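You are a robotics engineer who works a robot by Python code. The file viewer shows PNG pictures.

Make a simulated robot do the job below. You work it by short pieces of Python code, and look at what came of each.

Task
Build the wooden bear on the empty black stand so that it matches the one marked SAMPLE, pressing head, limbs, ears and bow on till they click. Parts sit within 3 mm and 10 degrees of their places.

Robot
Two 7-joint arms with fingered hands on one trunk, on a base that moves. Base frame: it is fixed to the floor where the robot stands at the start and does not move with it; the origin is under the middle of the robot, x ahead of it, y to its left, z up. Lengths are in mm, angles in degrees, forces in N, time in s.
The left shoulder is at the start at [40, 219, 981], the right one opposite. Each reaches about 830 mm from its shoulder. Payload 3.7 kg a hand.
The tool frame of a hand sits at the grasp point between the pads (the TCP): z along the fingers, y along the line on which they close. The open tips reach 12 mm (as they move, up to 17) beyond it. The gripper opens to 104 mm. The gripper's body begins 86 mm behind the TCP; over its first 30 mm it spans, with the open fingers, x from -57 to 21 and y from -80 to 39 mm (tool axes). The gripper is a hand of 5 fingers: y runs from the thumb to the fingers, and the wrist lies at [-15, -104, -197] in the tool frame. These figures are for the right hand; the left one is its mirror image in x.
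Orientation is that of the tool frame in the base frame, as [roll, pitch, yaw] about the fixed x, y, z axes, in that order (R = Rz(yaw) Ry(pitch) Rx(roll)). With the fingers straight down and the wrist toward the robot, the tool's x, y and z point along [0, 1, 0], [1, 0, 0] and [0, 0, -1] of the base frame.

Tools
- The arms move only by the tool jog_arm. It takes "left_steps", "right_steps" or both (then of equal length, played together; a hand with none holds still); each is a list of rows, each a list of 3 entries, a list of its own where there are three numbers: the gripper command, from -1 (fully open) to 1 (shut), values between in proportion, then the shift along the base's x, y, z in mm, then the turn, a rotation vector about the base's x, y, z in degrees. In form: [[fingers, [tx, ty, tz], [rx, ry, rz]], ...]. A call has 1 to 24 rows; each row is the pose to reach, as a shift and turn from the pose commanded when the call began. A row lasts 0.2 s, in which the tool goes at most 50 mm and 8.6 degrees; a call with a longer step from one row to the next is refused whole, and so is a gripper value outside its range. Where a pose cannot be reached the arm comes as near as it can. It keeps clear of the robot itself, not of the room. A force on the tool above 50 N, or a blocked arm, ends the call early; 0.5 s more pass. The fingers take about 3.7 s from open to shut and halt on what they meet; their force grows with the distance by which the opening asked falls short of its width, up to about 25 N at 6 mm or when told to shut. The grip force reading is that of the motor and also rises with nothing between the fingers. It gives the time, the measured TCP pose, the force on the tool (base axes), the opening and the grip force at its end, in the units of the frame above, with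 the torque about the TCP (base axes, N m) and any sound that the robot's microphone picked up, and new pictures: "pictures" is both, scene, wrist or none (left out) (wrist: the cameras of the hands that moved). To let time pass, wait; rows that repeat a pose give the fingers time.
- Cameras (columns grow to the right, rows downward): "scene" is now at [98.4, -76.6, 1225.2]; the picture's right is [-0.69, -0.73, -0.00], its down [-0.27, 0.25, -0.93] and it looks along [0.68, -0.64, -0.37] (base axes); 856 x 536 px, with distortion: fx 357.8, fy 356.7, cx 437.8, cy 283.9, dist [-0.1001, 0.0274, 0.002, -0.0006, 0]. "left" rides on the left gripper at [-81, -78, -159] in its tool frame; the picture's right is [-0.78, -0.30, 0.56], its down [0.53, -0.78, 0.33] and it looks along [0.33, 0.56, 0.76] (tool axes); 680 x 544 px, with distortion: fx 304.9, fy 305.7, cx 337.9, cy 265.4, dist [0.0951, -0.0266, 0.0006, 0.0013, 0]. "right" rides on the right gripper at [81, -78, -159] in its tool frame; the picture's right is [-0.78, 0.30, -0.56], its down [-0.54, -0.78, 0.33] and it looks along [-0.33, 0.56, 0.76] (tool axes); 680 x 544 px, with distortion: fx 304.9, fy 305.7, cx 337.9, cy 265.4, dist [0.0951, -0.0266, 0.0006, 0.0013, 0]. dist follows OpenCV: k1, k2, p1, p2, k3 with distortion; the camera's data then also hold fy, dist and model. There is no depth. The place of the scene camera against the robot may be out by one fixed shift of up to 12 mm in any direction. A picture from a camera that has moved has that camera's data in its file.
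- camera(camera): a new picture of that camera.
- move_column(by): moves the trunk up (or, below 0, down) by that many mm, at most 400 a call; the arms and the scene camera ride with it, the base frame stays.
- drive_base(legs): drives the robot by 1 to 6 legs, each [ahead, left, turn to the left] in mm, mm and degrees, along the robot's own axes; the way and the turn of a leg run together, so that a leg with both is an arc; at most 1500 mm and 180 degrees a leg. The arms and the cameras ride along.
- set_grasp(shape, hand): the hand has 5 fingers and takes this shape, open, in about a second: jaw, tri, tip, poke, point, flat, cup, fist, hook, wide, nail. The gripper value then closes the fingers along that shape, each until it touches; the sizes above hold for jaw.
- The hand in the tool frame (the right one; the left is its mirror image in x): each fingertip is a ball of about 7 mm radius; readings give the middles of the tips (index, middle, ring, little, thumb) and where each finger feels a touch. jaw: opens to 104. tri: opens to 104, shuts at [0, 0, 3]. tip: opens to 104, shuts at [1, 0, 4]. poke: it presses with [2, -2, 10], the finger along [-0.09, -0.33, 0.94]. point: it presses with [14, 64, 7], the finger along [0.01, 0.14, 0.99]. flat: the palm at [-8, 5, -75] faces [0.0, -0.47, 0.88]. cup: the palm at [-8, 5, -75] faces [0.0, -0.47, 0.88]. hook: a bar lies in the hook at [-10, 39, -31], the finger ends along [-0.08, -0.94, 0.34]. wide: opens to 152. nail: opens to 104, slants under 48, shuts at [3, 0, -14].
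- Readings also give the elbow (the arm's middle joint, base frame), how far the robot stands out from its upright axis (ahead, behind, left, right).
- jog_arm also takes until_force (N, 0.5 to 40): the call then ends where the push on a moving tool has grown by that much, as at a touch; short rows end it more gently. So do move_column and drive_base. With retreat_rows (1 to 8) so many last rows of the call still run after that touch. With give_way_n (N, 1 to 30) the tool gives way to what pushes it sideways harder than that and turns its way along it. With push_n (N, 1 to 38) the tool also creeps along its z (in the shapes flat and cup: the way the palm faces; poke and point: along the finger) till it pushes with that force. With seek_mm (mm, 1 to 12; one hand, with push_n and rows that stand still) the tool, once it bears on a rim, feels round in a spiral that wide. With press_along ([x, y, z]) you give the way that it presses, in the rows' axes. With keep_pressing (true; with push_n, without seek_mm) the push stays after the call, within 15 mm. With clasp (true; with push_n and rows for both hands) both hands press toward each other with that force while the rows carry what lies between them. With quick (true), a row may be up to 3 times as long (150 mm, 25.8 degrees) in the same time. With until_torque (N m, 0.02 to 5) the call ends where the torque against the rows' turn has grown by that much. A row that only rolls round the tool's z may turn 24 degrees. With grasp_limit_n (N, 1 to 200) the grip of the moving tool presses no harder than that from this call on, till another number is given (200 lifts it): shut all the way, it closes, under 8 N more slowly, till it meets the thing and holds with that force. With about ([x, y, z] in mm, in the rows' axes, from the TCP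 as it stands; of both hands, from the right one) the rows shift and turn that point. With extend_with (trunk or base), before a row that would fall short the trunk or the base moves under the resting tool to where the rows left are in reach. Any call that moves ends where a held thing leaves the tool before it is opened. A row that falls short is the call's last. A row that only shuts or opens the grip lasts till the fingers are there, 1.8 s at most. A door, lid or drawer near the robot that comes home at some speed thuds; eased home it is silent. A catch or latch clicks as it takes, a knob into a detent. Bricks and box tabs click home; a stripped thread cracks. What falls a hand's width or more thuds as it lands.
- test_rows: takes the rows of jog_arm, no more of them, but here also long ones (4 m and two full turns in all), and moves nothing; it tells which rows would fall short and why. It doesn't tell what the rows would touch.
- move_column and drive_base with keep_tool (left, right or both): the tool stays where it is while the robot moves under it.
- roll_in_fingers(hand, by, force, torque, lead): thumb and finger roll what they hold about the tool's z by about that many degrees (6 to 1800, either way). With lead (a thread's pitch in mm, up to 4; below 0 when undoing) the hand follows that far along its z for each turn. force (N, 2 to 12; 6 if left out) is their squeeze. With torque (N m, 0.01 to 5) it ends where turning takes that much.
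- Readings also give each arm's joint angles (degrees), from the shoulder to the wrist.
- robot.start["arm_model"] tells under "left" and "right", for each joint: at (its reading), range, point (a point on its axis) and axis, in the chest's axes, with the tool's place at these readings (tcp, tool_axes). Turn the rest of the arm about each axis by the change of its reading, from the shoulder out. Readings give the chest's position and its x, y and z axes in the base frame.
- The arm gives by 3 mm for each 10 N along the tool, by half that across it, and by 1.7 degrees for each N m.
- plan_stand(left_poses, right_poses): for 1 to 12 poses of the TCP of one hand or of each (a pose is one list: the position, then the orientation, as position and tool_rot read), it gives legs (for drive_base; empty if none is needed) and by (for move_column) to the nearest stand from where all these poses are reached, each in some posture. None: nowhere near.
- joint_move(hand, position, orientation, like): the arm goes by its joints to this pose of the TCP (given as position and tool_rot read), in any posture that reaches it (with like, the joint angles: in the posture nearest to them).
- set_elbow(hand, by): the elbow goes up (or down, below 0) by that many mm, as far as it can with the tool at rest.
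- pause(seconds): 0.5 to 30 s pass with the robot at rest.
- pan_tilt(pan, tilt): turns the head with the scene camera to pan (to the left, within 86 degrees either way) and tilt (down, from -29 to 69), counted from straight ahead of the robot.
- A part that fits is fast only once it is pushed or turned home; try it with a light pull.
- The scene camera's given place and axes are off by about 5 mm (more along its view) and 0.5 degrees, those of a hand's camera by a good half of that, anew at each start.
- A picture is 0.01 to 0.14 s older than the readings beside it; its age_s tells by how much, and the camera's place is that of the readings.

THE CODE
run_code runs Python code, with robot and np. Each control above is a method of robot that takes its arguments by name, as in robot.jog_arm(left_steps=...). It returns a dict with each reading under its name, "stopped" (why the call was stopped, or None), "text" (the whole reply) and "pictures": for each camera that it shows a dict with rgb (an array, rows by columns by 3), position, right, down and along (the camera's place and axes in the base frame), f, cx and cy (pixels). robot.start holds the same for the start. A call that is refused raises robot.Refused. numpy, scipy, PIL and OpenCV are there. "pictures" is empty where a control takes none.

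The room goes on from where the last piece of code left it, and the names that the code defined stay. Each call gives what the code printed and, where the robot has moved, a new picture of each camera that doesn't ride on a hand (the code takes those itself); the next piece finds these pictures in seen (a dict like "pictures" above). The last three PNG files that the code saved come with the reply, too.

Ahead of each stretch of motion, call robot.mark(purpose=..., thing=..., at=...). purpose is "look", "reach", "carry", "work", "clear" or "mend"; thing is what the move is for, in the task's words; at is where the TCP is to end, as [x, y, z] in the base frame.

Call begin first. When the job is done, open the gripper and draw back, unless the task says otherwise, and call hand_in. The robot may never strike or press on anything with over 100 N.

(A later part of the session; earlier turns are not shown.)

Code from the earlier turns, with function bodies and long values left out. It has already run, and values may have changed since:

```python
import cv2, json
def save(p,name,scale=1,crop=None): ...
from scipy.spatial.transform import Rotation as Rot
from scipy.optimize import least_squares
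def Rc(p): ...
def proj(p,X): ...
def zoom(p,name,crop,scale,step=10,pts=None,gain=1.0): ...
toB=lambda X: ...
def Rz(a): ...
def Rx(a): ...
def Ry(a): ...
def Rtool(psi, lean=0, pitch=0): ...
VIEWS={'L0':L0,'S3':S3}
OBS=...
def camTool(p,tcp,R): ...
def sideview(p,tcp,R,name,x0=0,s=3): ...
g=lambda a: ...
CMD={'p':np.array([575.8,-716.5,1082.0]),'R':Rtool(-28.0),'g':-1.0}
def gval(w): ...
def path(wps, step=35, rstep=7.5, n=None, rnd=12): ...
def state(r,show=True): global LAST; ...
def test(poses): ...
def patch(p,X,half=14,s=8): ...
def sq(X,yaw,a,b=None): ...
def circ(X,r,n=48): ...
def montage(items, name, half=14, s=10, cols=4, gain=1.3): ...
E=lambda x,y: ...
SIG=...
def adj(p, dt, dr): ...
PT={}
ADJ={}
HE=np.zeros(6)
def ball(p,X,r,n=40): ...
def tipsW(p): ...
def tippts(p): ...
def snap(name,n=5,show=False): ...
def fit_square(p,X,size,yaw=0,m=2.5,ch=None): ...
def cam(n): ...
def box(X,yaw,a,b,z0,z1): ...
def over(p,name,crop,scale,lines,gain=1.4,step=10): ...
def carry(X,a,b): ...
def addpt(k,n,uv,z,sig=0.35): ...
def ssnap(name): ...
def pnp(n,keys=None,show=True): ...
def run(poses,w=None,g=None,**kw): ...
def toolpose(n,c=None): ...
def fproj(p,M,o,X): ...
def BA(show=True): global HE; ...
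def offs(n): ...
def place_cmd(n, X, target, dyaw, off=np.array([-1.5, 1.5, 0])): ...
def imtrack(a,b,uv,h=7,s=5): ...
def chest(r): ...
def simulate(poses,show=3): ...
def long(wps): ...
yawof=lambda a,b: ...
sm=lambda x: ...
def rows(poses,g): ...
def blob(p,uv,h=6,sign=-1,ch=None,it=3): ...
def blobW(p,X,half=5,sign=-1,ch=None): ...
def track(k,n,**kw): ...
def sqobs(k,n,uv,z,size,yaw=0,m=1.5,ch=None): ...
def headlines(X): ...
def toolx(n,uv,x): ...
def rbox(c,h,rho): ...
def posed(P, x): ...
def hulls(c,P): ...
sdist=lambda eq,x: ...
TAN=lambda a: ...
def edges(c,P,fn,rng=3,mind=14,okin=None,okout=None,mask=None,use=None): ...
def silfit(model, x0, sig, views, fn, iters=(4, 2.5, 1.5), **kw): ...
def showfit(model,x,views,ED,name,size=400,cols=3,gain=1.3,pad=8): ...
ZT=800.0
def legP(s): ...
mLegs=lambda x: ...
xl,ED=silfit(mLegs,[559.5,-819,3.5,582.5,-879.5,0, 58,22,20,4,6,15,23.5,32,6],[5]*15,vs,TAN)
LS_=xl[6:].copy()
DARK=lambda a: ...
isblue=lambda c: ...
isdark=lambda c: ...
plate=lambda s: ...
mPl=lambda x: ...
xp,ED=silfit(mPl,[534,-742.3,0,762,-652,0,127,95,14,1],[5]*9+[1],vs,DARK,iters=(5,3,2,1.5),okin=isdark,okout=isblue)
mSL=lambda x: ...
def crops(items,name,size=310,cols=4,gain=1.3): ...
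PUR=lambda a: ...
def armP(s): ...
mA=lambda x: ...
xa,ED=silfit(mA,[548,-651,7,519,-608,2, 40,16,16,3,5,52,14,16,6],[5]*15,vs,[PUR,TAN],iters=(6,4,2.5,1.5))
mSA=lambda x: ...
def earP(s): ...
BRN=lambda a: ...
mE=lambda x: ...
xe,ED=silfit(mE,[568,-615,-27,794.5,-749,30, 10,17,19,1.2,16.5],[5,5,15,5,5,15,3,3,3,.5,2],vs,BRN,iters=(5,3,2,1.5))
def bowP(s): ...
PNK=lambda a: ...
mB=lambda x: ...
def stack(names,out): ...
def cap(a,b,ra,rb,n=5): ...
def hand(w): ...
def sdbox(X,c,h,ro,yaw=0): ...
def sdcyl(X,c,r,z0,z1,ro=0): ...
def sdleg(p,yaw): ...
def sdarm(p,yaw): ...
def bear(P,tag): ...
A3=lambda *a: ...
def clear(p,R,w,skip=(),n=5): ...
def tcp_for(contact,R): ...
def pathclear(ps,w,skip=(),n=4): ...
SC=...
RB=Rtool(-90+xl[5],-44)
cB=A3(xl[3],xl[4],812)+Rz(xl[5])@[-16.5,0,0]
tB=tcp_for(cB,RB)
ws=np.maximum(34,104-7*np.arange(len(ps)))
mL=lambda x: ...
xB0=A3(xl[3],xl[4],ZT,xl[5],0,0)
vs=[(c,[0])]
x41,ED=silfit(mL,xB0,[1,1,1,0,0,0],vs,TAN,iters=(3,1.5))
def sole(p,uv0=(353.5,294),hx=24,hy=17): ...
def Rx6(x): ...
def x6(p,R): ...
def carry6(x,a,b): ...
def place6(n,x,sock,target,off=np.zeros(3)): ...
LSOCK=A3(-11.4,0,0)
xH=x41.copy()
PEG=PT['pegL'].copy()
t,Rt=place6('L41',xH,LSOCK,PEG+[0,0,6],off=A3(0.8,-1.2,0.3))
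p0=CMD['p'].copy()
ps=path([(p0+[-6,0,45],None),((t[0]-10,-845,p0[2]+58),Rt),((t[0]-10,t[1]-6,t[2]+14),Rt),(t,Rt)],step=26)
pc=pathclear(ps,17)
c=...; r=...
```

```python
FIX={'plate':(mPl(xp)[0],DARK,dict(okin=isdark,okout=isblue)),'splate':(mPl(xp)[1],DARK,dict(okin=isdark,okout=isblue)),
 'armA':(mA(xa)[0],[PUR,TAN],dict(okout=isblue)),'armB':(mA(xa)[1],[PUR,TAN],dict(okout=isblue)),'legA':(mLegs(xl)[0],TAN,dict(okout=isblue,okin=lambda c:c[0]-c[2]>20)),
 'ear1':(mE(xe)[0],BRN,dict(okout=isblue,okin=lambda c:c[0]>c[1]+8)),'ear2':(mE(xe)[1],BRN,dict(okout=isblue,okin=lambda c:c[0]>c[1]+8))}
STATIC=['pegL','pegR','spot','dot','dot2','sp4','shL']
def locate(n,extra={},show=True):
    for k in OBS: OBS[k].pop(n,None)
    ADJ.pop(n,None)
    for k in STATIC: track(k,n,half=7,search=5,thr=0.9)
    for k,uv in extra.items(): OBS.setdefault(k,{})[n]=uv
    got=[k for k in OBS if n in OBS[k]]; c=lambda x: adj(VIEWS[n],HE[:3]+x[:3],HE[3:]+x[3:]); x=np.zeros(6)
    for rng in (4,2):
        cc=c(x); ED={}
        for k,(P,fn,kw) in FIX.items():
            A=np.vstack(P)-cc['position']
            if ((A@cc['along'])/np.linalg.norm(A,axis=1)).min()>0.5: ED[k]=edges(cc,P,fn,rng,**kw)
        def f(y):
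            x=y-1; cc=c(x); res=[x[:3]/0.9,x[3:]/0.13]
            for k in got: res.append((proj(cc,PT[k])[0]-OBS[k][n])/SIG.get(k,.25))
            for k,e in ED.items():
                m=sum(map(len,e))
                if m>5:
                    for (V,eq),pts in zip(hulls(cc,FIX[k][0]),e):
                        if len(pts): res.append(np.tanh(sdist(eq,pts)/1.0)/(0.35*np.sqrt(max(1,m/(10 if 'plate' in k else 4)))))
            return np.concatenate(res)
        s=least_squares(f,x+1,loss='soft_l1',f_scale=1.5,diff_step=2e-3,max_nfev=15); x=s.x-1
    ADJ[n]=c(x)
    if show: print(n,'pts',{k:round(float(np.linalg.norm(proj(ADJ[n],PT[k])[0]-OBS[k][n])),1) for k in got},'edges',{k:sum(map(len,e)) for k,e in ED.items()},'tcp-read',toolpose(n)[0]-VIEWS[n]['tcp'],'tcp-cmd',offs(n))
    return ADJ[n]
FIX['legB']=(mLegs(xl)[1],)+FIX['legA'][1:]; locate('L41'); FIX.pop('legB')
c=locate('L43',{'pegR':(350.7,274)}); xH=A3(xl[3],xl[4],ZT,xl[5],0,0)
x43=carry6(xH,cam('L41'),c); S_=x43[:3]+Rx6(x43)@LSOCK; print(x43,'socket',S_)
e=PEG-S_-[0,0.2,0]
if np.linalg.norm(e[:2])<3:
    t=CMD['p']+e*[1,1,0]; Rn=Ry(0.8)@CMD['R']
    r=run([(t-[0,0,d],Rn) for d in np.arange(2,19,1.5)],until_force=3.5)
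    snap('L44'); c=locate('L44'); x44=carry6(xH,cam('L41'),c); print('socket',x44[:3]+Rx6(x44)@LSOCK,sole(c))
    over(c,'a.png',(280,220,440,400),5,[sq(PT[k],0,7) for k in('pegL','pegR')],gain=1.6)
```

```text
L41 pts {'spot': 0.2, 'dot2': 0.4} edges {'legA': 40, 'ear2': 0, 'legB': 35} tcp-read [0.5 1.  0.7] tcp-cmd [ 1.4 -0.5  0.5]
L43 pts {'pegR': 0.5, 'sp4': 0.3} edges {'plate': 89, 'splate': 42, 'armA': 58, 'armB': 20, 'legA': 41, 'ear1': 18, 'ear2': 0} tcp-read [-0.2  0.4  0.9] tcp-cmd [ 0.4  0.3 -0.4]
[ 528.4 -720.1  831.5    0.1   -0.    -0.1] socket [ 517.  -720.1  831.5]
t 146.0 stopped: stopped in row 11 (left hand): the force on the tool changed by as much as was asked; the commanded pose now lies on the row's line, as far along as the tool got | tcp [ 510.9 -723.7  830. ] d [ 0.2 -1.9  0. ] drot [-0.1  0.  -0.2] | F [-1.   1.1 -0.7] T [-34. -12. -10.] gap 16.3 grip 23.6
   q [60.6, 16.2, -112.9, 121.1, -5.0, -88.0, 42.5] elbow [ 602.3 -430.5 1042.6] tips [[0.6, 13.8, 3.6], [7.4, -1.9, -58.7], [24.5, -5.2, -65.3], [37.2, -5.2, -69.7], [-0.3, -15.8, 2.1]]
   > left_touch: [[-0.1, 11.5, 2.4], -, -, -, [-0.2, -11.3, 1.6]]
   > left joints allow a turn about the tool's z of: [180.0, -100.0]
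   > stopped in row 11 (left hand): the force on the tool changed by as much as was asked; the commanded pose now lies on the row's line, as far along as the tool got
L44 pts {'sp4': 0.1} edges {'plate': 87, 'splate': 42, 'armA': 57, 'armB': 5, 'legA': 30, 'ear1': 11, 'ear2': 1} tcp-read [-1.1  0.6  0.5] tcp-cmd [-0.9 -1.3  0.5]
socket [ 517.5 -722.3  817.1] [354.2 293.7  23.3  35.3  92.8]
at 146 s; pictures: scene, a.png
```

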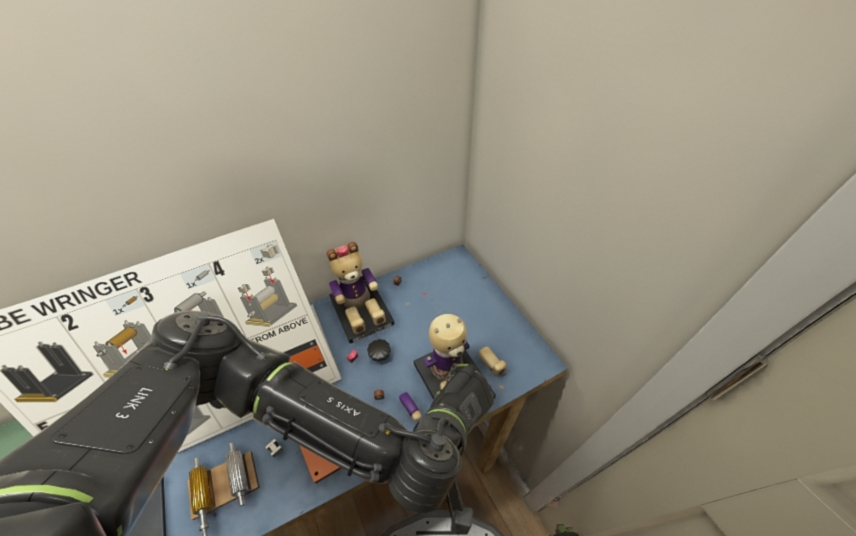

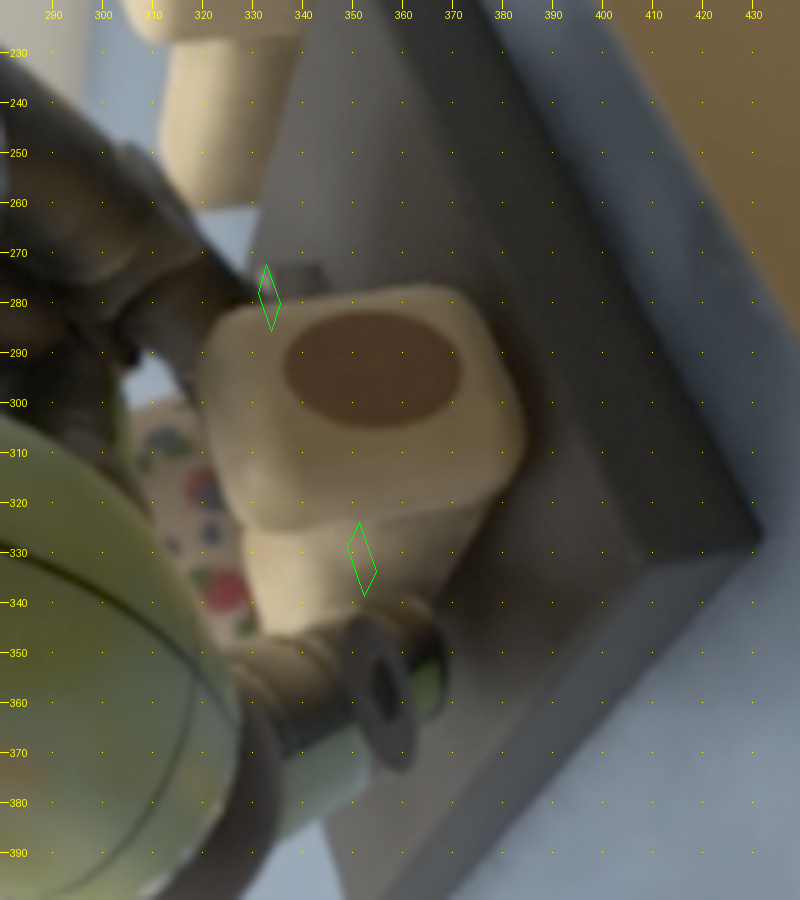

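```python
robot.mark(purpose='work',thing='leg',at=list(toB(CMD['p']-[0,0,2])))
t=CMD['p']+[-0.1,0.3,0]; tn=t.copy()
r=run([(t-[0,0,d],CMD['R']) for d in (1.5,3,4.5,6,7.5)],until_force=16)
snap('L45'); c=locate('L45'); x45=carry6(xH,cam('L41'),c); print('socket',x45[:3]+Rx6(x45)@LSOCK,sole(c))
```

```text
t 147.3 stopped: None | tcp [ 510.6 -723.2  827.5] d [-0.  -1.7  5. ] drot [-0.6 -0.1 -0.3] | F [-1.   2.7  9.7] T [-68. -25.  50.] gap 16.7 grip 24.3
   q [60.2, 16.4, -113.1, 120.7, -5.9, -87.7, 42.7] elbow [ 605.1 -426.4 1041.6] tips [[0.6, 13.8, 3.6], [7.4, -1.9, -58.7], [24.5, -5.2, -65.3], [37.2, -5.2, -69.7], [-0.3, -15.8, 2.1]]
   > left_touch: [[0.2, 11.7, 2.8], -, -, -, [-0.5, -10.6, 2.1]]
   > left joints allow a turn about the tool's z of: [170.0, -100.0]
   > heard: snap
L45 pts {'sp4': 0.1} edges {'plate': 90, 'splate': 45, 'armA': 57, 'armB': 2, 'legA': 26, 'ear1': 10, 'ear2': 1} tcp-read [-0.1  0.   0.1] tcp-cmd [-0.1 -1.7  5.1]
socket [ 517.  -721.9  815. ] [352.2 294.2  23.2  35.3  92.3]
at 147 s; pictures: scene
```

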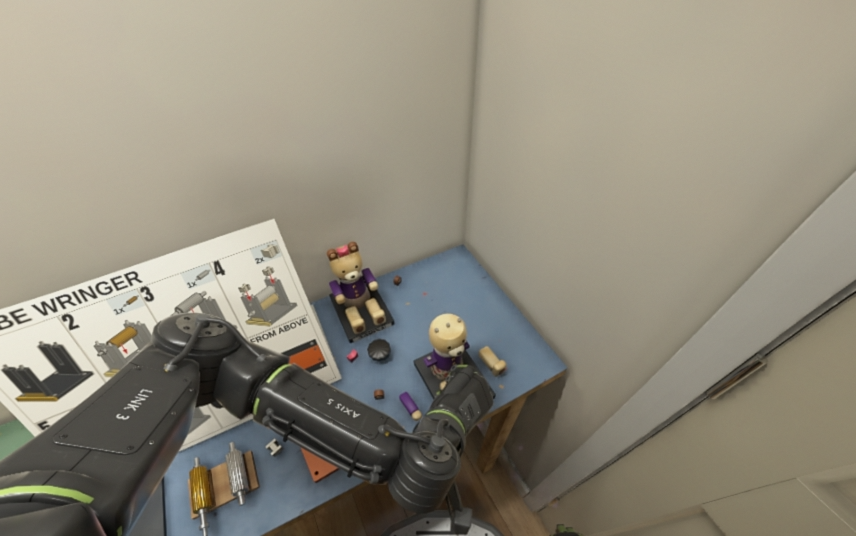

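```python
r=run([(tn+[0,0.8,-2.5],CMD['R']),(tn+[0,0.8,0.3],CMD['R']),(tn+[0,0.8,0.3],CMD['R'])])
robot.mark(purpose='clear',thing='leg',at=list(toB(tn+[-15,0,32])))
r=run([(tn+[0,0.8,-1],CMD['R'])]*2,w=32)
SC['legB']=sdleg(A3(528.8,-721.5,816),0); FIX['legL']=(posed(legP(LS_),[528.8,-721.5,816,0]),TAN,dict(okout=lambda c:isblue(c) or isdark(c),okin=lambda c:c[0]-c[2]>25))
RA=Rtool(-90+xl[2],-40,-7); cA=A3(xl[0],xl[1],812.3)+Rz(xl[2])@[-16,0,0]; tA=tcp_for(cA,RA)
p0=CMD['p'].copy()
ps=path([(p0+[-8,0,24],None),(p0+[-18,-12,40],None),((505,-815,868),RA),(tA+[-3,-1,40],RA),(tA+[0,-1,24],RA)],step=22,rnd=8)
pc=pathclear(ps,32,n=6); print(len(ps),pc,clear(tA+[0,-1,0],RA,30,('legA','table')))
robot.mark(purpose='reach',thing='leg',at=list(toB(tA)))
if pc[0][0]>2 and test(ps):
    r=run(ps,w=29); snap('L46'); c=locate('L46'); save(c,'l.png',1.6)
```

```text
t 148.0 stopped: None | tcp [ 511.8 -722.9  829.8] d [ 1.2 -2.3 -0.5] drot [ 0.   0.3 -0.3] | F [-1.8 -0.6 -5.2] T [-10.   2. -60.] gap 16.5 grip 23.7
   q [60.5, 16.6, -112.7, 121.3, -4.9, -87.8, 42.2] elbow [ 606.2 -425.9 1044.7] tips [[-1.3, 14.6, 3.9], [7.4, -1.9, -58.7], [24.5, -5.2, -65.3], [37.2, -5.2, -69.7], [-1.4, -16.2, 1.6]]
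   > left_touch: [[-1.6, 11.0, 3.8], -, -, -, [-0.9, -10.5, 2.4]]
   > left joints allow a turn about the tool's z of: [180.0, -100.0]
t 149.0 stopped: None | tcp [ 511.8 -722.8  830.1] d [ 1.2 -2.1  1.1] drot [-0.1  0.2 -0.2] | F [-0.4 -0.   0.8] T [-29.   7. -30.] gap 33.3 grip 0.2
   q [60.4, 16.6, -112.7, 121.1, -5.2, -87.8, 42.2] elbow [ 606.7 -424.4 1042. ] tips [[-0.4, 23.6, 3.6], [8.5, -5.0, -51.3], [24.7, -6.8, -60.0], [37.4, -7.5, -66.1], [-0.6, -25.3, 3.3]]
   > left joints allow a turn about the tool's z of: [180.0, -100.0]
   > heard: pop
10 [(4.5, 0, 'itip', 'legB'), (6.1, 0, 'ttip', 'legB'), (8.2, 0, 'itip', 'plate'), (9.8, 1, 'curl', 'muzzle'), (11.9, 8, 'ttip', 'stubs'), (12.5, 9, 'thumb', 'stubs')] [(0.7, 'ttip', 'plate'), (3.0, 'thumb', 'plate'), (8.4, 'thumb', 'legA'), (8.9, 'index', 'table'), (11.1, 'curl', 'legA')]
every row is in reach
t 152.3 stopped: None | tcp [ 541.5 -822.4  841.7] d [ 0.2 -0.3  2.3] drot [-0.2  0.1 -0.1] | F [ 0.8  0.5 -0.3] T [-29. -34. -10.] gap 30.8 grip 0.0
   q [63.3, 2.6, -100.1, 98.0, 14.3, -82.4, 31.7] elbow [ 584.5 -503.5 1055.2] tips [[-0.5, 20.3, 4.0], [9.2, -3.3, -46.9], [24.7, -6.8, -54.7], [37.6, -7.9, -62.4], [0.0, -22.3, 2.6]]
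   > left joints allow a turn about the tool's z of: [110.0, -70.0]
L46 pts {'pegR': 0.2, 'spot': 0.4} edges {'plate': 70, 'splate': 0, 'legA': 56, 'ear2': 0, 'legL': 61} tcp-read [-0.1 -1.7  1.8] tcp-cmd [ 0. -2.  4.]
at 152 s; pictures: scene, l.png
```

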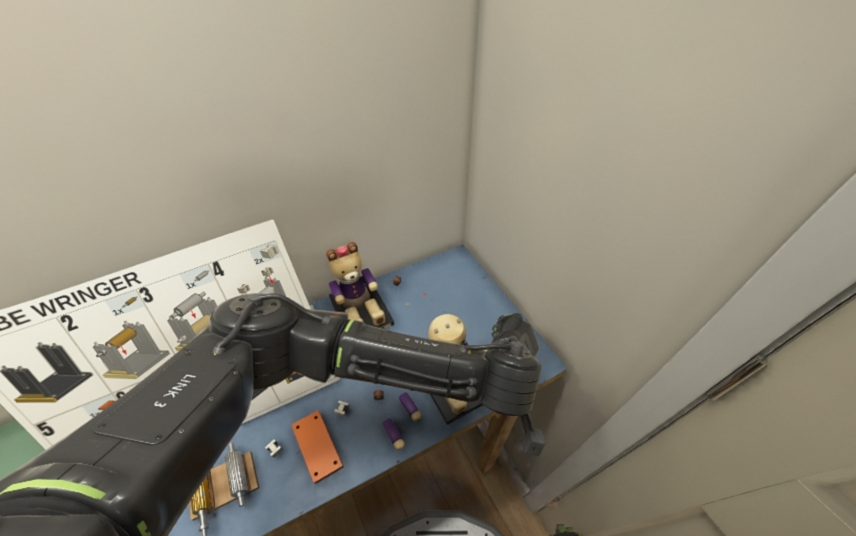

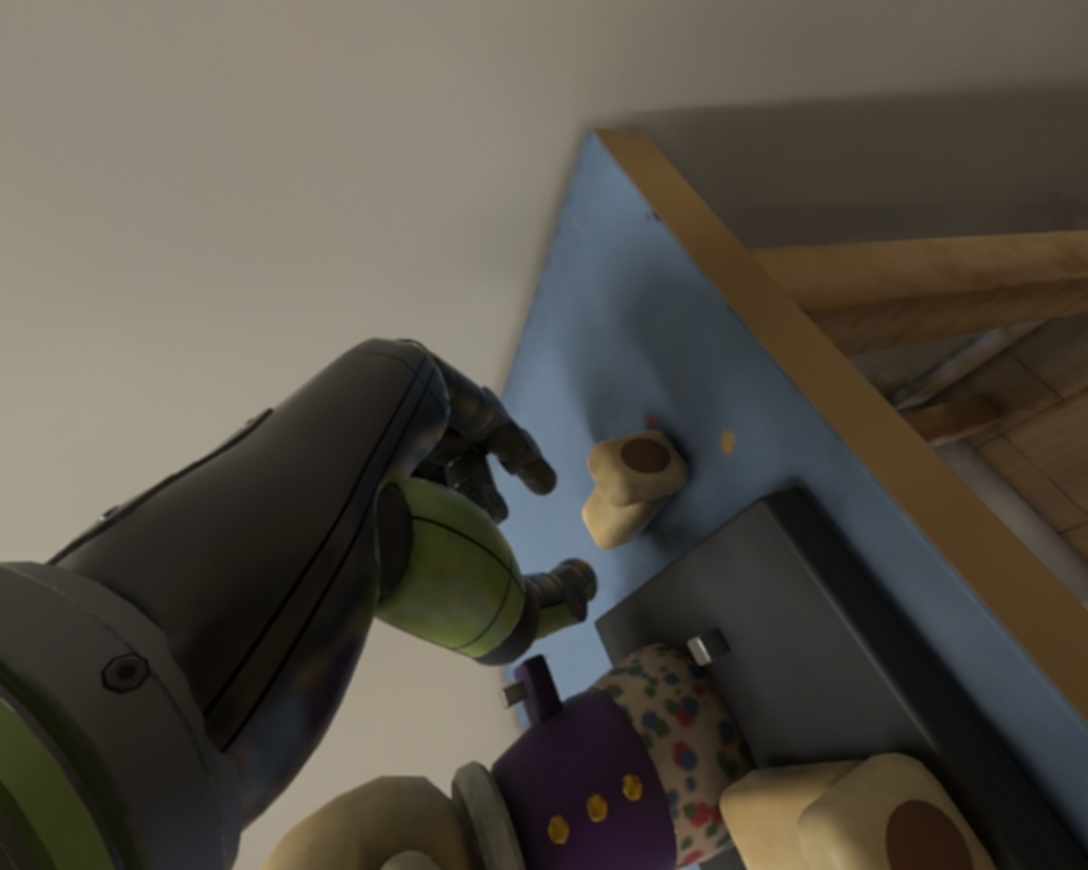

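```python
legLfix=FIX.pop('legL'); c=locate('L46')
vs=[(c,[0])]; xx,ED=silfit(mL,[528.8,-721.5,816.5,0,0,0],[.4,.4,2,1,1,2],vs,TAN,iters=(6,3,2),okin=lambda c:c[0]-c[2]>22); print(xx)
showfit(mL,xx,vs,ED,'a.png',700,1,gain=1.6)
print('PIP',toolx('L41',(308,253),-12),'DIP',toolx('L41',(329,274),-8),'thumb IP',toolx('L41',(361,372),-8),'closed: PIP',toolx('L44',(311,260),-12),'IP',toolx('L44',(356,357),-8))
```

```text
L46 pts {'pegR': 0.6, 'spot': 0.3} edges {'plate': 71, 'splate': 0, 'legA': 58, 'ear2': 0} tcp-read [ 0.5 -1.8  1.3] tcp-cmd [ 0.7 -2.1  3.5]
n 96 median|res| px 0.24
[ 528.8 -722.1  817.1    0.1   -0.3   -1.1]
PIP [-12.   36.3 -34.2] DIP [-8.  33.5 -8.5] thumb IP [ -8.  -32.  -10.5] closed: PIP [-12.   26.9 -38.2] IP [ -8.  -26.2 -15.8]
at 152 s; pictures: a.png
```

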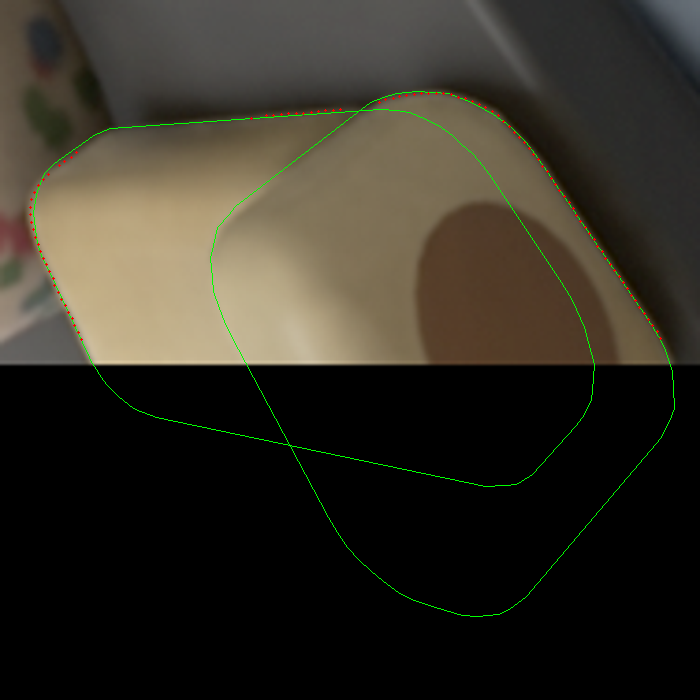

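```python
t=tA+[0,-1,0]-A3(0.5,-1.5,2.2); p0=CMD['p'].copy()
r=run([(A3(t[0],t[1],z),CMD['R']) for z in np.linspace(p0[2],t[2],7)[1:]],until_force=3)
snap('L47'); c=locate('L47'); p,R=toolpose('L47'); e=tcp_for(cA,R)-p; print('to go',e)
zoom(c,'a.png',(280,220,440,400),5,gain=1.6)
if not r['stopped'] and not r.get('left_touch') and np.linalg.norm(e)<3:
    r=run([(CMD['p']+e*[0,1,1],CMD['R'])]*2,g=1,grasp_limit_n=24)
    snap('L48'); legAfix=FIX.pop('legA'); c=locate('L48'); zoom(c,'b.png',(280,220,440,400),5,gain=1.6)
    print(sole(VIEWS['L47'],(358,292)),sole(VIEWS['L48'],(358,292)))
```

```text
t 153.8 stopped: None | tcp [ 542.6 -820.8  814. ] d [ 1.8 -0.2  0.8] drot [-0.2  0.1  0. ] | F [ 0.1  0.3 -0.1] T [ 25. -26. -10.] gap 30.8 grip 0.1
   q [60.7, 2.3, -101.8, 94.6, 11.4, -79.6, 32.6] elbow [ 576.1 -503.3 1045.4] tips [[-0.5, 20.3, 4.0], [9.2, -3.3, -46.9], [24.7, -6.8, -54.7], [37.6, -7.9, -62.4], [0.1, -21.7, 2.6]]
   > left_touch: [-, -, -, -, [-1.7, -30.6, 1.4]]
   > left joints allow a turn about the tool's z of: [100.0, -70.0]
L47 pts {'spot': 0.5} edges {'plate': 23, 'splate': 0, 'legA': 29, 'ear2': 0} tcp-read [ 0.2 -0.8  0.8] tcp-cmd [ 1.9 -1.   1.6]
to go [-1.4  0.6  0.6]
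at 154 s; pictures: scene, a.png
```

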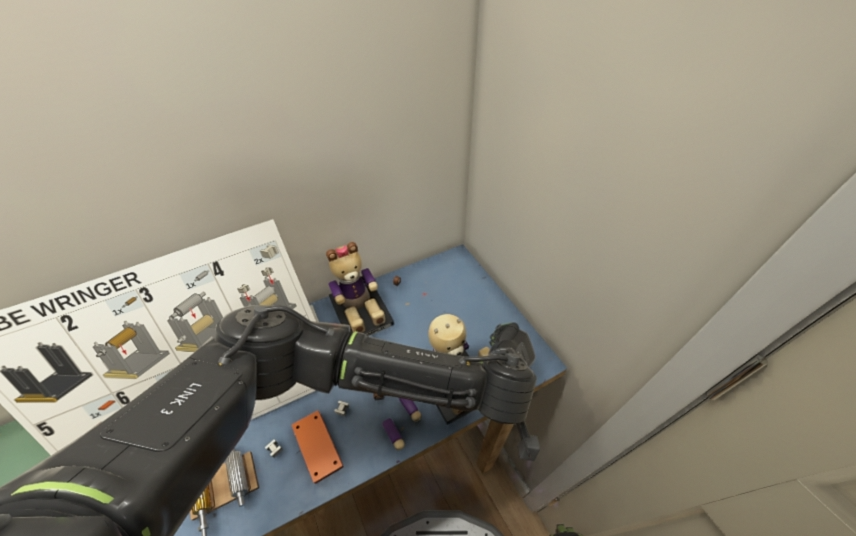

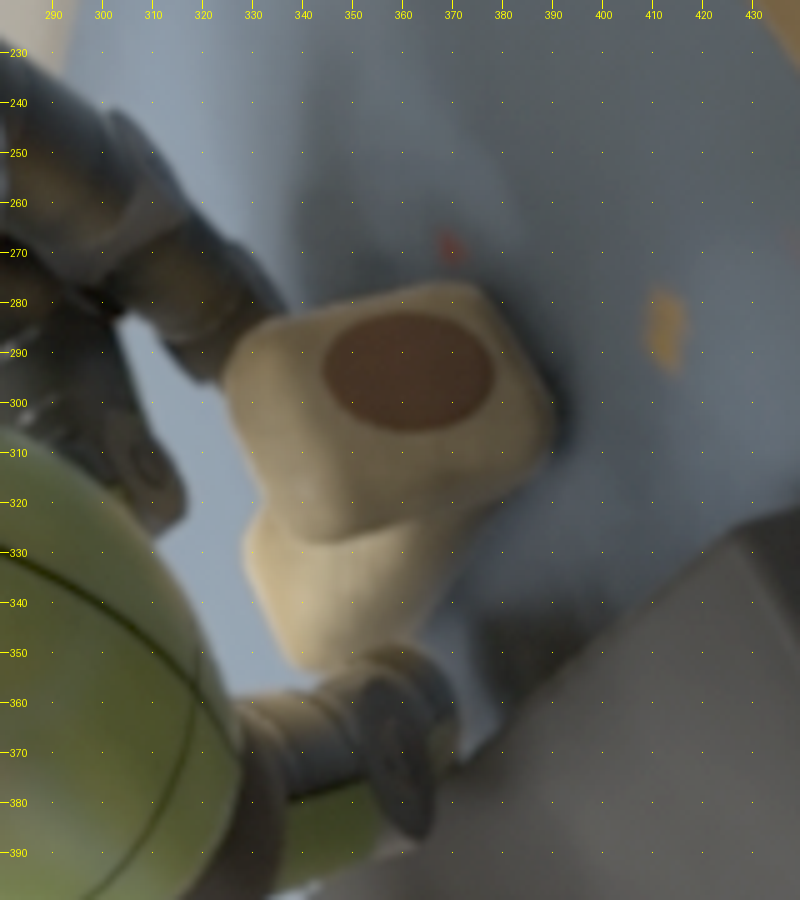

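```python
r=run([(CMD['p']+e*[0,1,1],CMD['R'])]*2,g=1,grasp_limit_n=24)
snap('L48'); legAfix=FIX.pop('legA'); c=locate('L48')
print(sole(VIEWS['L47'],(361,293)),sole(VIEWS['L48'],(361,293)))
xA0=A3(xl[0],xl[1],ZT,xl[2],0,0); okl=dict(okin=lambda c:c[0]-c[2]>18,okout=lambda c:c[2]>c[0])
v1=[(cam('L47'),[0])]; x47,E1=silfit(mL,xA0,[.3,1,.5,1,3,.5],v1,TAN,iters=(3,1.5),**okl); v2=[(c,[0])]; x48,E2=silfit(mL,xA0,[.3,1,.5,1,3,.5],v2,TAN,iters=(4,2,1.5),**okl); print(x47,x48)
showfit(mL,xA0,v1+v2,E1+E2,'b.png',600,2,gain=1.6,pad=25)
```

```text
t 155.5 stopped: None | tcp [ 542.7 -821.3  814.1] d [ 1.9 -1.2  0.2] drot [-0.3  0.3 -0.1] | F [ 0.3 -1.1  1.1] T [-32.  -3. -10.] gap 17.8 grip 23.8
   q [60.7, 2.6, -101.8, 95.0, 11.4, -79.6, 32.6] elbow [ 578.2 -500.8 1046. ] tips [[0.5, 14.0, 3.3], [9.4, -3.4, -55.0], [25.1, -7.0, -63.0], [36.0, -6.4, -68.9], [-0.3, -15.9, 1.6]]
   > left_touch: [[-1.5, 10.8, 3.9], -, -, -, [0.1, -10.8, 1.2]]
   > left joints allow a turn about the tool's z of: [100.0, -70.0]
L48 pts {'spot': 0.5} edges {'plate': 51, 'splate': 0, 'ear2': 0} tcp-read [-0.4 -1.4  0.4] tcp-cmd [ 1.4 -2.6  0.7]
[361.2 294.   23.5  33.8  93.8] [360.3 292.   23.4  33.9  95. ]
n 50 median|res| px 0.19
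n 45 median|res| px 0.16
[ 559.1 -819.4  799.     4.1    0.5    1.2] [ 559.2 -819.6  799.1    3.3    2.8    2. ]
at 156 s; pictures: scene, b.png
```

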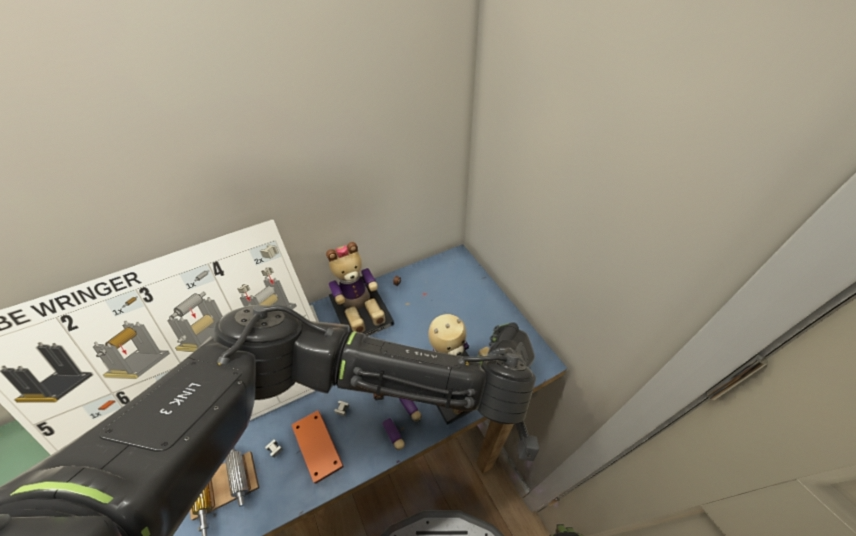

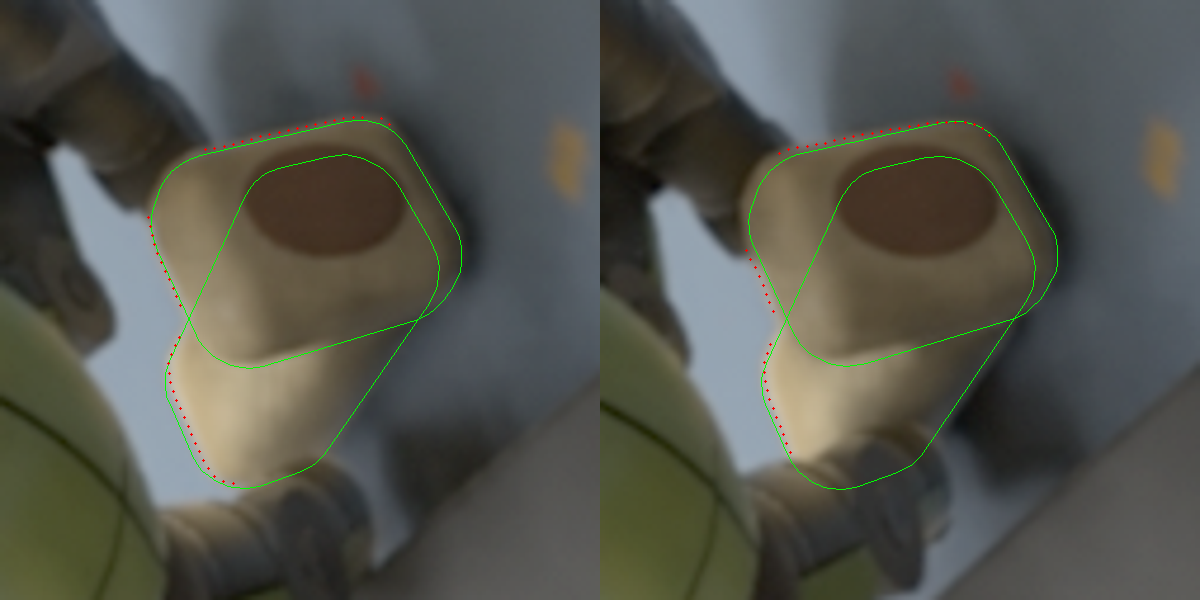

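```python
xH=A3(559.3,-819.6,800.1,4.1,1.6,0.0); PEG=PT['pegR'].copy()
t,Rt=place6('L47',xH,LSOCK,PEG+[0,0,6],off=A3(0.5,-0.3,0.5)); print(t)
p0=CMD['p'].copy(); SC.pop('legA')
ps=path([(p0+[-3,0,24],None),((t[0]-3,-812,t[2]+10),Rt),((t[0]-3,t[1]-3,t[2]+9),Rt),(t,Rt)],step=18,rnd=8)
pc=pathclear(ps,17); print(pc)
robot.mark(purpose='carry',thing='leg',at=list(toB(t-[0,0,14])))
if pc[0][0]>3 and test(ps):
    r=run(ps); snap('L49'); c=locate('L49'); x=carry6(xH,cam('L47'),c); print(x,'socket',x[:3]+Rx6(x)@LSOCK,PEG,sole(c,(361,293)))
    over(c,'a.png',(280,220,480,440),5,[sq(PT[k],0,7) for k in('pegR',)]+[sq(PT['pegR']-[0,0,8.4],0,7)],gain=1.6)
```

```text
[ 511.9 -763.6  844.7]
[(4.7, 0, 'ttip', 'plate'), (5.9, 0, 'thumb', 'plate'), (6.4, 0, 'itip', 'table'), (9.0, 7, 'ttip', 'hips')]
every row is in reach
t 157.5 stopped: None | tcp [ 512.9 -763.6  846.5] d [ 1.  -0.   1.8] drot [-0.1  0.3 -0. ] | F [ 0.6 -0.9  0.7] T [ 12. -34.  20.] gap 17.8 grip 23.8
   q [62.0, 10.7, -103.7, 114.6, 8.8, -86.8, 34.5] elbow [ 597.6 -461.3 1050.7] tips [[-0.3, 14.7, 3.1], [9.8, -2.0, -58.3], [25.1, -4.7, -66.0], [37.9, -4.6, -70.0], [-0.3, -15.9, 1.6]]
   > left_touch: [[-1.2, 10.8, 3.6], -, -, -, [-0.1, -11.2, 2.1]]
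   > left joints allow a turn about the tool's z of: [150.0, -80.0]
L49 pts {'spot': 0.2} edges {'plate': 108, 'splate': 41, 'armA': 34, 'ear1': 0, 'ear2': 0} tcp-read [-0.6  0.5 -0.5] tcp-cmd [0.5 0.5 1.3]
[ 529.4 -762.7  832.7   -0.3   -0.1    0.3] socket [ 518.  -762.6  832.8] [ 517.6 -763.5  824.4] [361.6 291.6  23.   34.   96.7]
at 158 s; pictures: scene, a.png
```

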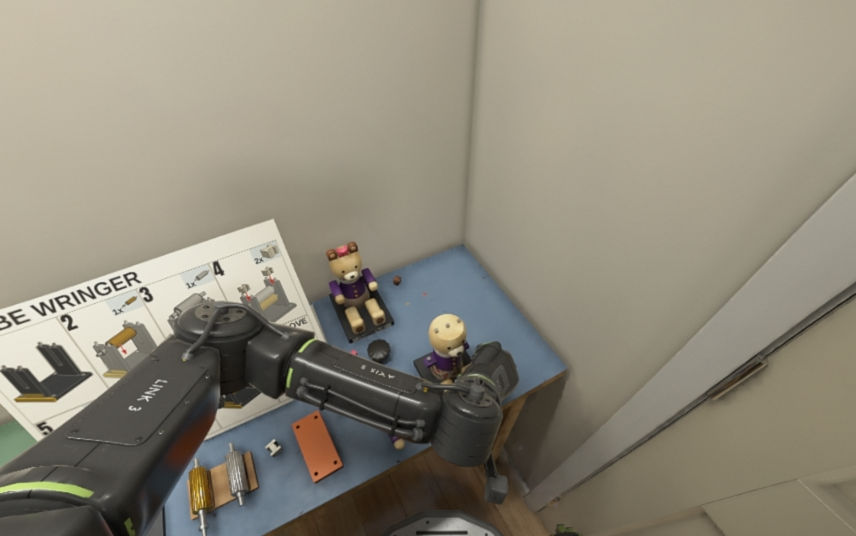

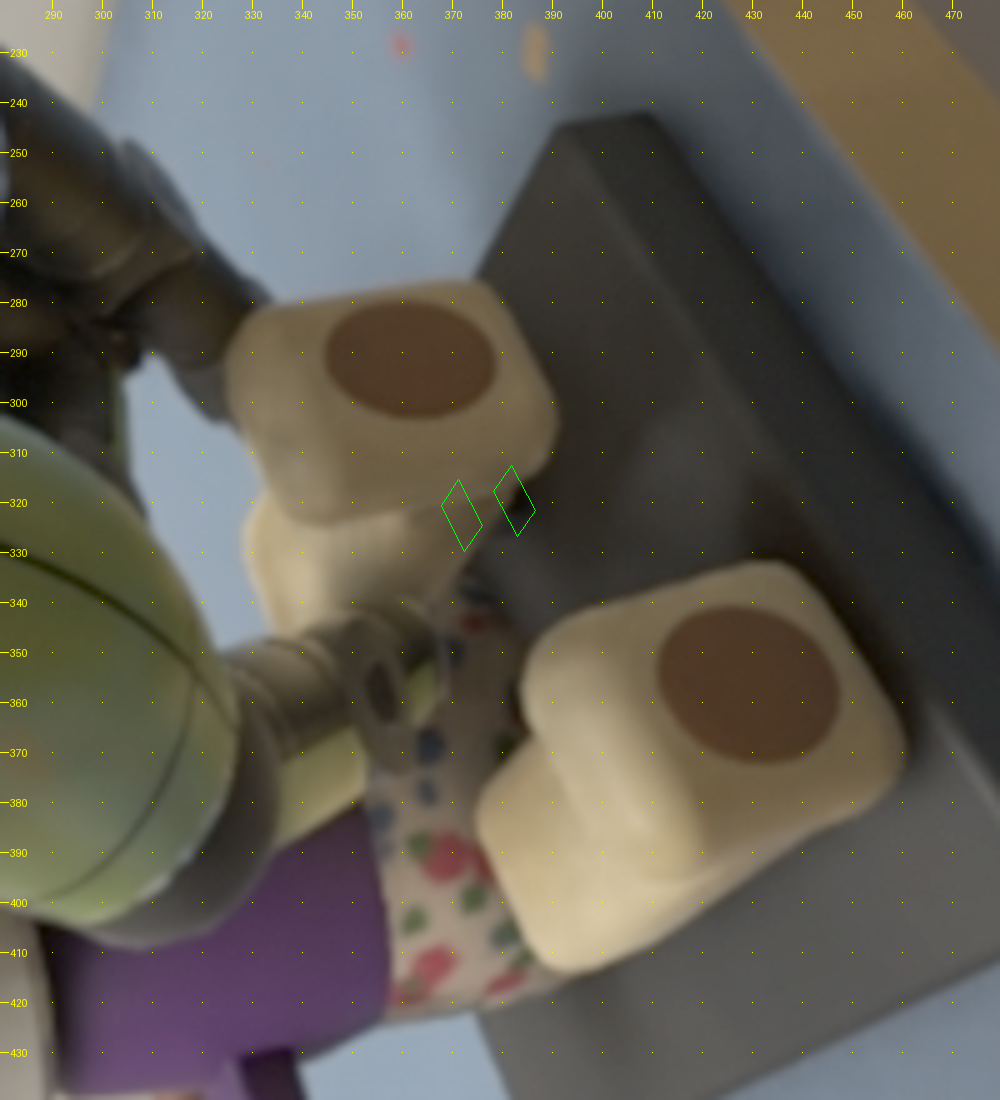

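```python
t=CMD['p']+[-0.3,-0.7,0]; Rn=Rx(-0.7)@Ry(0.5)@CMD['R']
r=run([(t-[0,0,d],Rn) for d in np.r_[3,np.arange(5.5,20,1.5)]],until_force=3.5)
snap('L50'); c=locate('L50'); x=carry6(xH,cam('L47'),c); S_=x[:3]+Rx6(x)@LSOCK; print('socket',S_,sole(c,(361,293)))
if S_[2]<819:
    robot.mark(purpose='work',thing='leg',at=list(toB(CMD['p']-[0,0,2])))
    tn=CMD['p'].copy()
    r=run([(tn-[0,0,d],CMD['R']) for d in (1.5,3,4.5,6,7.5)],until_force=16)
    snap('L51'); c=locate('L51'); x=carry6(xH,cam('L47'),c); print('socket',x[:3]+Rx6(x)@LSOCK)
zoom(c,'a.png',(280,220,480,440),4,gain=1.6)
```

```text
t 160.3 stopped: stopped in row 11 (left hand): the force on the tool changed by as much as was asked; the commanded pose now lies on the row's line, as far along as the tool got | tcp [ 512.4 -764.5  828.9] d [ 0.8 -0.2  0. ] drot [-0.3  0.2 -0.1] | F [0.2 1.  1.4] T [-32.  -3. -10.] gap 17.4 grip 24.0
   q [60.7, 10.9, -105.3, 112.9, 6.6, -84.4, 36.0] elbow [ 596.5 -456.1 1044.6] tips [[-0.3, 14.7, 3.1], [9.8, -2.0, -58.3], [25.1, -4.7, -66.0], [37.9, -4.6, -70.0], [-0.3, -15.9, 1.6]]
   > left_touch: [[-0.2, 10.5, 4.4], -, -, -, [0.1, -10.6, 1.6]]
   > left joints allow a turn about the tool's z of: [140.0, -80.0]
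   > heard: snap
   > stopped in row 11 (left hand): the force on the tool changed by as much as was asked; the commanded pose now lies on the row's line, as far along as the tool got
L50 pts {'spot': 0.2} edges {'plate': 107, 'splate': 40, 'armA': 20, 'ear1': 0, 'ear2': 0} tcp-read [-0.4 -0.2  0.1] tcp-cmd [ 0.4 -0.4  0.1]
socket [ 517.5 -762.9  816.3] [361.2 291.9  23.5  33.9  95.8]
t 161.7 stopped: None | tcp [ 512.3 -764.   828.5] d [0.7 0.3 7.1] drot [-0.6 -0.  -0. ] | F [-0.6  2.8 13.6] T [-15.  24.  40.] gap 17.4 grip 23.6
   q [60.3, 10.9, -105.5, 112.4, 5.7, -84.2, 36.2] elbow [ 594.  -457.5 1040.8] tips [[0.0, 14.6, 3.1], [8.2, -0.9, -59.2], [25.1, -4.7, -66.0], [37.9, -4.6, -70.0], [0.2, -16.9, 1.8]]
   > left_touch: [[-0.8, 11.2, 3.5], -, -, -, [1.9, -11.6, 2.3]]
   > left joints allow a turn about the tool's z of: [140.0, -80.0]
L51 pts {} edges {'plate': 105, 'splate': 40, 'armA': 13, 'ear1': 0, 'ear2': 0} tcp-read [0.1 0.2 0.7] tcp-cmd [0.8 0.5 7.8]
socket [ 516.6 -763.4  815.1]
at 162 s; pictures: scene, a.png
```

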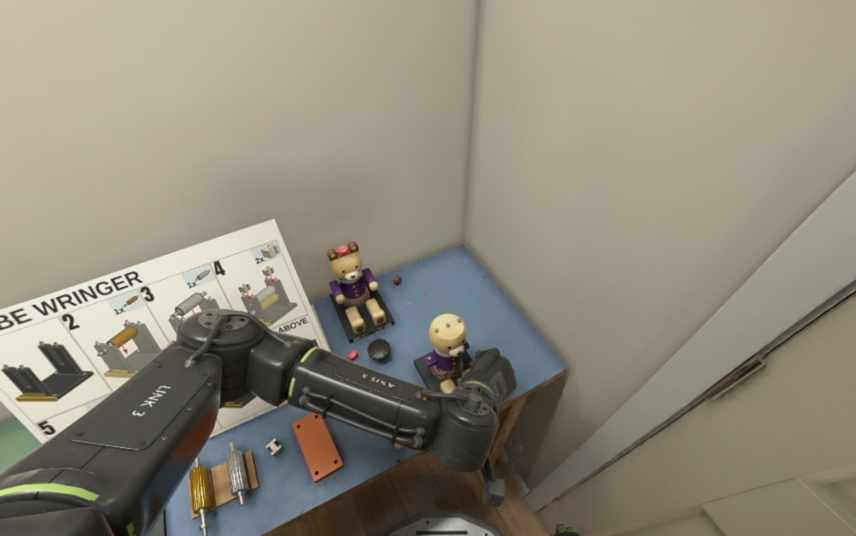

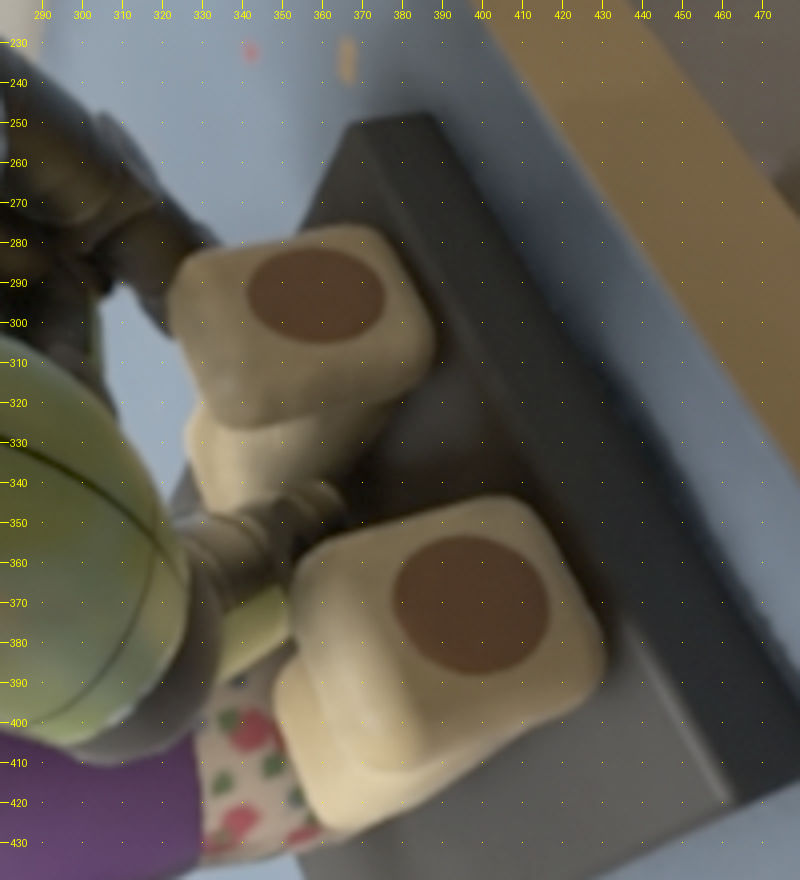

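```python
r=run([(tn+[0,0,-2.5],CMD['R']),(tn+[0,0,0.5],CMD['R'])])
if 'pop' not in r['text']:
    robot.mark(purpose='clear',thing='leg',at=list(toB(tn+[-5,0,30])))
    r=run([(tn+[0,-0.5,0],CMD['R'])]*2,w=26.5)
    SC['legA']=sdleg(A3(528.9,-763.5,816),0)
    Rp=Rtool(-90,-42,-9); tp=A3(515.5,-721.8,845.3)-Rp@[-0.3,20,4]; p0=CMD['p'].copy()
    ps=path([(p0+[-3,0,30],None),(A3(tp[0]-6,-745,tp[2]+11),Rp),(tp+[0,0,7],Rp)],step=16,rnd=5)
    pc=pathclear(ps,27); print(tp,pc,clear(tp,Rp,27))
    robot.mark(purpose='mend',thing='leg',at=list(toB(tp)))
    if 'pop' not in r['text'] and min(d for d,i,k,o in pathclear(ps,27,n=20) if i>1)>3 and test(ps):
        r=run(ps); snap('L52'); c=locate('L52'); p,R=toolpose('L52'); print('index ball',p+R@VIEWS['L52']['tips'][0])
        zoom(c,'a.png',(280,200,480,420),4,gain=1.6)
```

```text
t 162.3 stopped: None | tcp [ 512.4 -764.2  829.8] d [0.9 0.1 0.4] drot [-0.2  0.2 -0.1] | F [-1.2 -0.1  0.9] T [-56. -17. -20.] gap 17.4 grip 24.6
   q [60.5, 11.0, -105.1, 112.9, 6.5, -84.5, 35.8] elbow [ 596.5 -458.  1044.5] tips [[0.0, 14.6, 3.1], [8.2, -0.9, -59.2], [25.1, -4.7, -66.0], [37.9, -4.6, -70.0], [-0.6, -15.3, 1.6]]
   > left_touch: [[-1.4, 11.0, 3.8], -, -, -, [0.2, -11.3, 1.7]]
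   > left joints allow a turn about the tool's z of: [140.0, -80.0]
t 163.3 stopped: None | tcp [ 513.2 -764.3  829.9] d [1.6 0.5 1. ] drot [-0.1  0.2 -0.2] | F [-1.1 -0.3  0.3] T [-15.  24.   0.] gap 25.9 grip 0.0
   q [60.5, 10.9, -105.1, 112.6, 6.5, -84.4, 35.8] elbow [ 596.5 -458.  1044.5] tips [[0.5, 18.2, 4.1], [9.4, -1.5, -58.9], [25.1, -4.7, -66.0], [37.9, -4.6, -70.0], [-0.2, -20.0, 1.9]]
   > left joints allow a turn about the tool's z of: [140.0, -80.0]
[ 513.  -702.5  851.6] [(0.1, 0, 'thumb', 'legB'), (0.5, 0, 'ttip', 'legB'), (0.5, 5, 'curl', 'muzzle'), (1.6, 0, 'ttip', 'legA')] [(1.6, 'itip', 'legB'), (5.6, 'curl', 'muzzle'), (7.0, 'index', 'legB'), (11.3, 'curl', 'head'), (12.3, 'index', 'legA')]
at 163 s; pictures: scene
```

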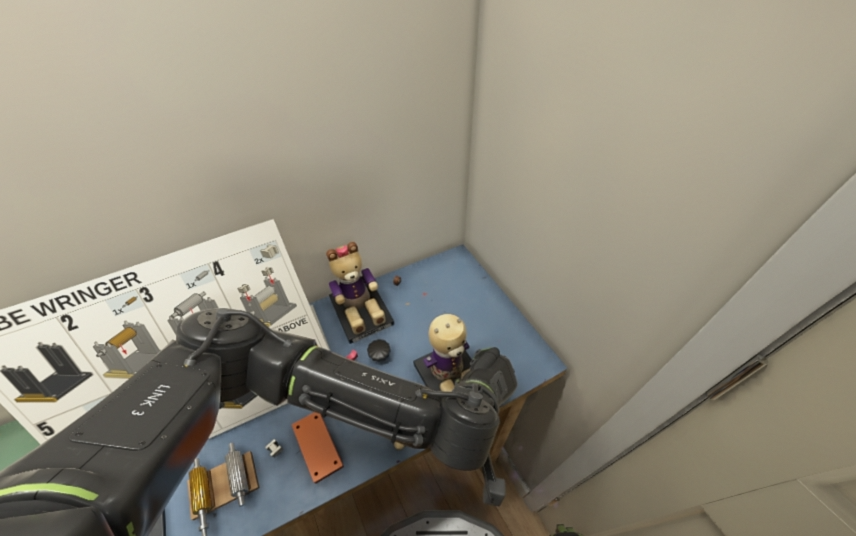

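```python
Rp=Rtool(-90,-50,-9); tp=A3(516.5,-721.8,845.3)-Rp@[0,19,4]
ps=path([(p0+[-4,0,30],None),(A3(tp[0]-7,-745,tp[2]+12),Rp),(tp+[-2,0,9],Rp),(tp+[0,0,5],Rp)],step=16,rnd=5)
pc=[q for q in pathclear(ps,26,n=30) if q[1]>0][:5]; print(tp,pc)
if pc[0][0]>2.5 and test(ps):
    r=run(ps); snap('L52'); c=locate('L52'); p,R=toolpose('L52'); ib=p+R@[0,18.8,4]; print('index ball',ib)
    e=A3(517,-721.7,0)-ib; t=CMD['p']+e*[1,1,0]
    if np.linalg.norm(e[:2])<4:
        r=run([(t-[0,0,d],CMD['R']) for d in np.arange(2.5,ib[2]-838,1.5)],until_force=9)
    snap('L53'); c=locate('L53'); zoom(c,'a.png',(280,200,480,420),4,gain=1.6)
```

```text
[ 513.4 -703.4  850.8] [(4.1, 1, 'itip', 'legA'), (6.3, 7, 'itip', 'legB'), (9.8, 7, 'index', 'legB'), (10.1, 6, 'curl', 'muzzle'), (10.7, 4, 'index', 'legA')]
every row is in reach
t 165.4 stopped: None | tcp [ 513.7 -704.3  858.2] d [ 0.2 -0.8  2.4] drot [-0.3  0.2 -0. ] | F [-0.7 -0.2  0.3] T [-44. -10.  50.] gap 28.2 grip 0.2
   q [63.3, 13.2, -112.1, 124.5, 1.5, -99.0, 34.1] elbow [ 605.4 -449.2 1055.9] tips [[0.2, 20.4, 4.1], [7.6, -4.7, -47.0], [24.3, -6.5, -54.9], [37.1, -9.3, -62.2], [0.2, -21.2, 2.1]]
   > left joints allow a turn about the tool's z of: [160.0, -110.0]
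L52 pts {'sp4': 0.1} edges {'plate': 100, 'splate': 48, 'armA': 49, 'armB': 89, 'ear1': 30, 'ear2': 0} tcp-read [-1.2  0.4  1.6] tcp-cmd [-0.9 -0.4  4. ]
index ball [ 515.5 -722.1  854.5]
t 167.7 stopped: stopped in row 9 (left hand): the force on the tool changed by as much as was asked; the commanded pose now lies on the row's line, as far along as the tool got | tcp [ 515.9 -703.4  849.5] d [ 1.  -0.3 -0. ] drot [-0.6 -0.   0. ] | F [0.8 0.2 4. ] T [-106.  -57.   20.] gap 26.1 grip 0.1
   q [62.5, 13.7, -112.8, 123.2, 0.0, -97.8, 34.4] elbow [ 604.7 -444.6 1050.2] tips [[0.2, 20.4, 4.1], [7.6, -4.7, -47.0], [24.3, -6.5, -54.9], [37.1, -9.3, -62.2], [0.2, -21.2, 2.1]]
   > left_touch: [[-2.8, 22.4, 11.2], -, -, -, -]
   > left joints allow a turn about the tool's z of: [160.0, -110.0]
   > heard: snap
   > stopped in row 9 (left hand): the force on the tool changed by as much as was asked; the commanded pose now lies on the row's line, as far along as the tool got
L53 pts {} edges {'plate': 93, 'splate': 47, 'armA': 49, 'armB': 87, 'ear1': 31, 'ear2': 0} tcp-read [-1.9 -0.6 -1.4] tcp-cmd [-0.9 -0.9 -1.4]
at 168 s; pictures: scene, a.png
```

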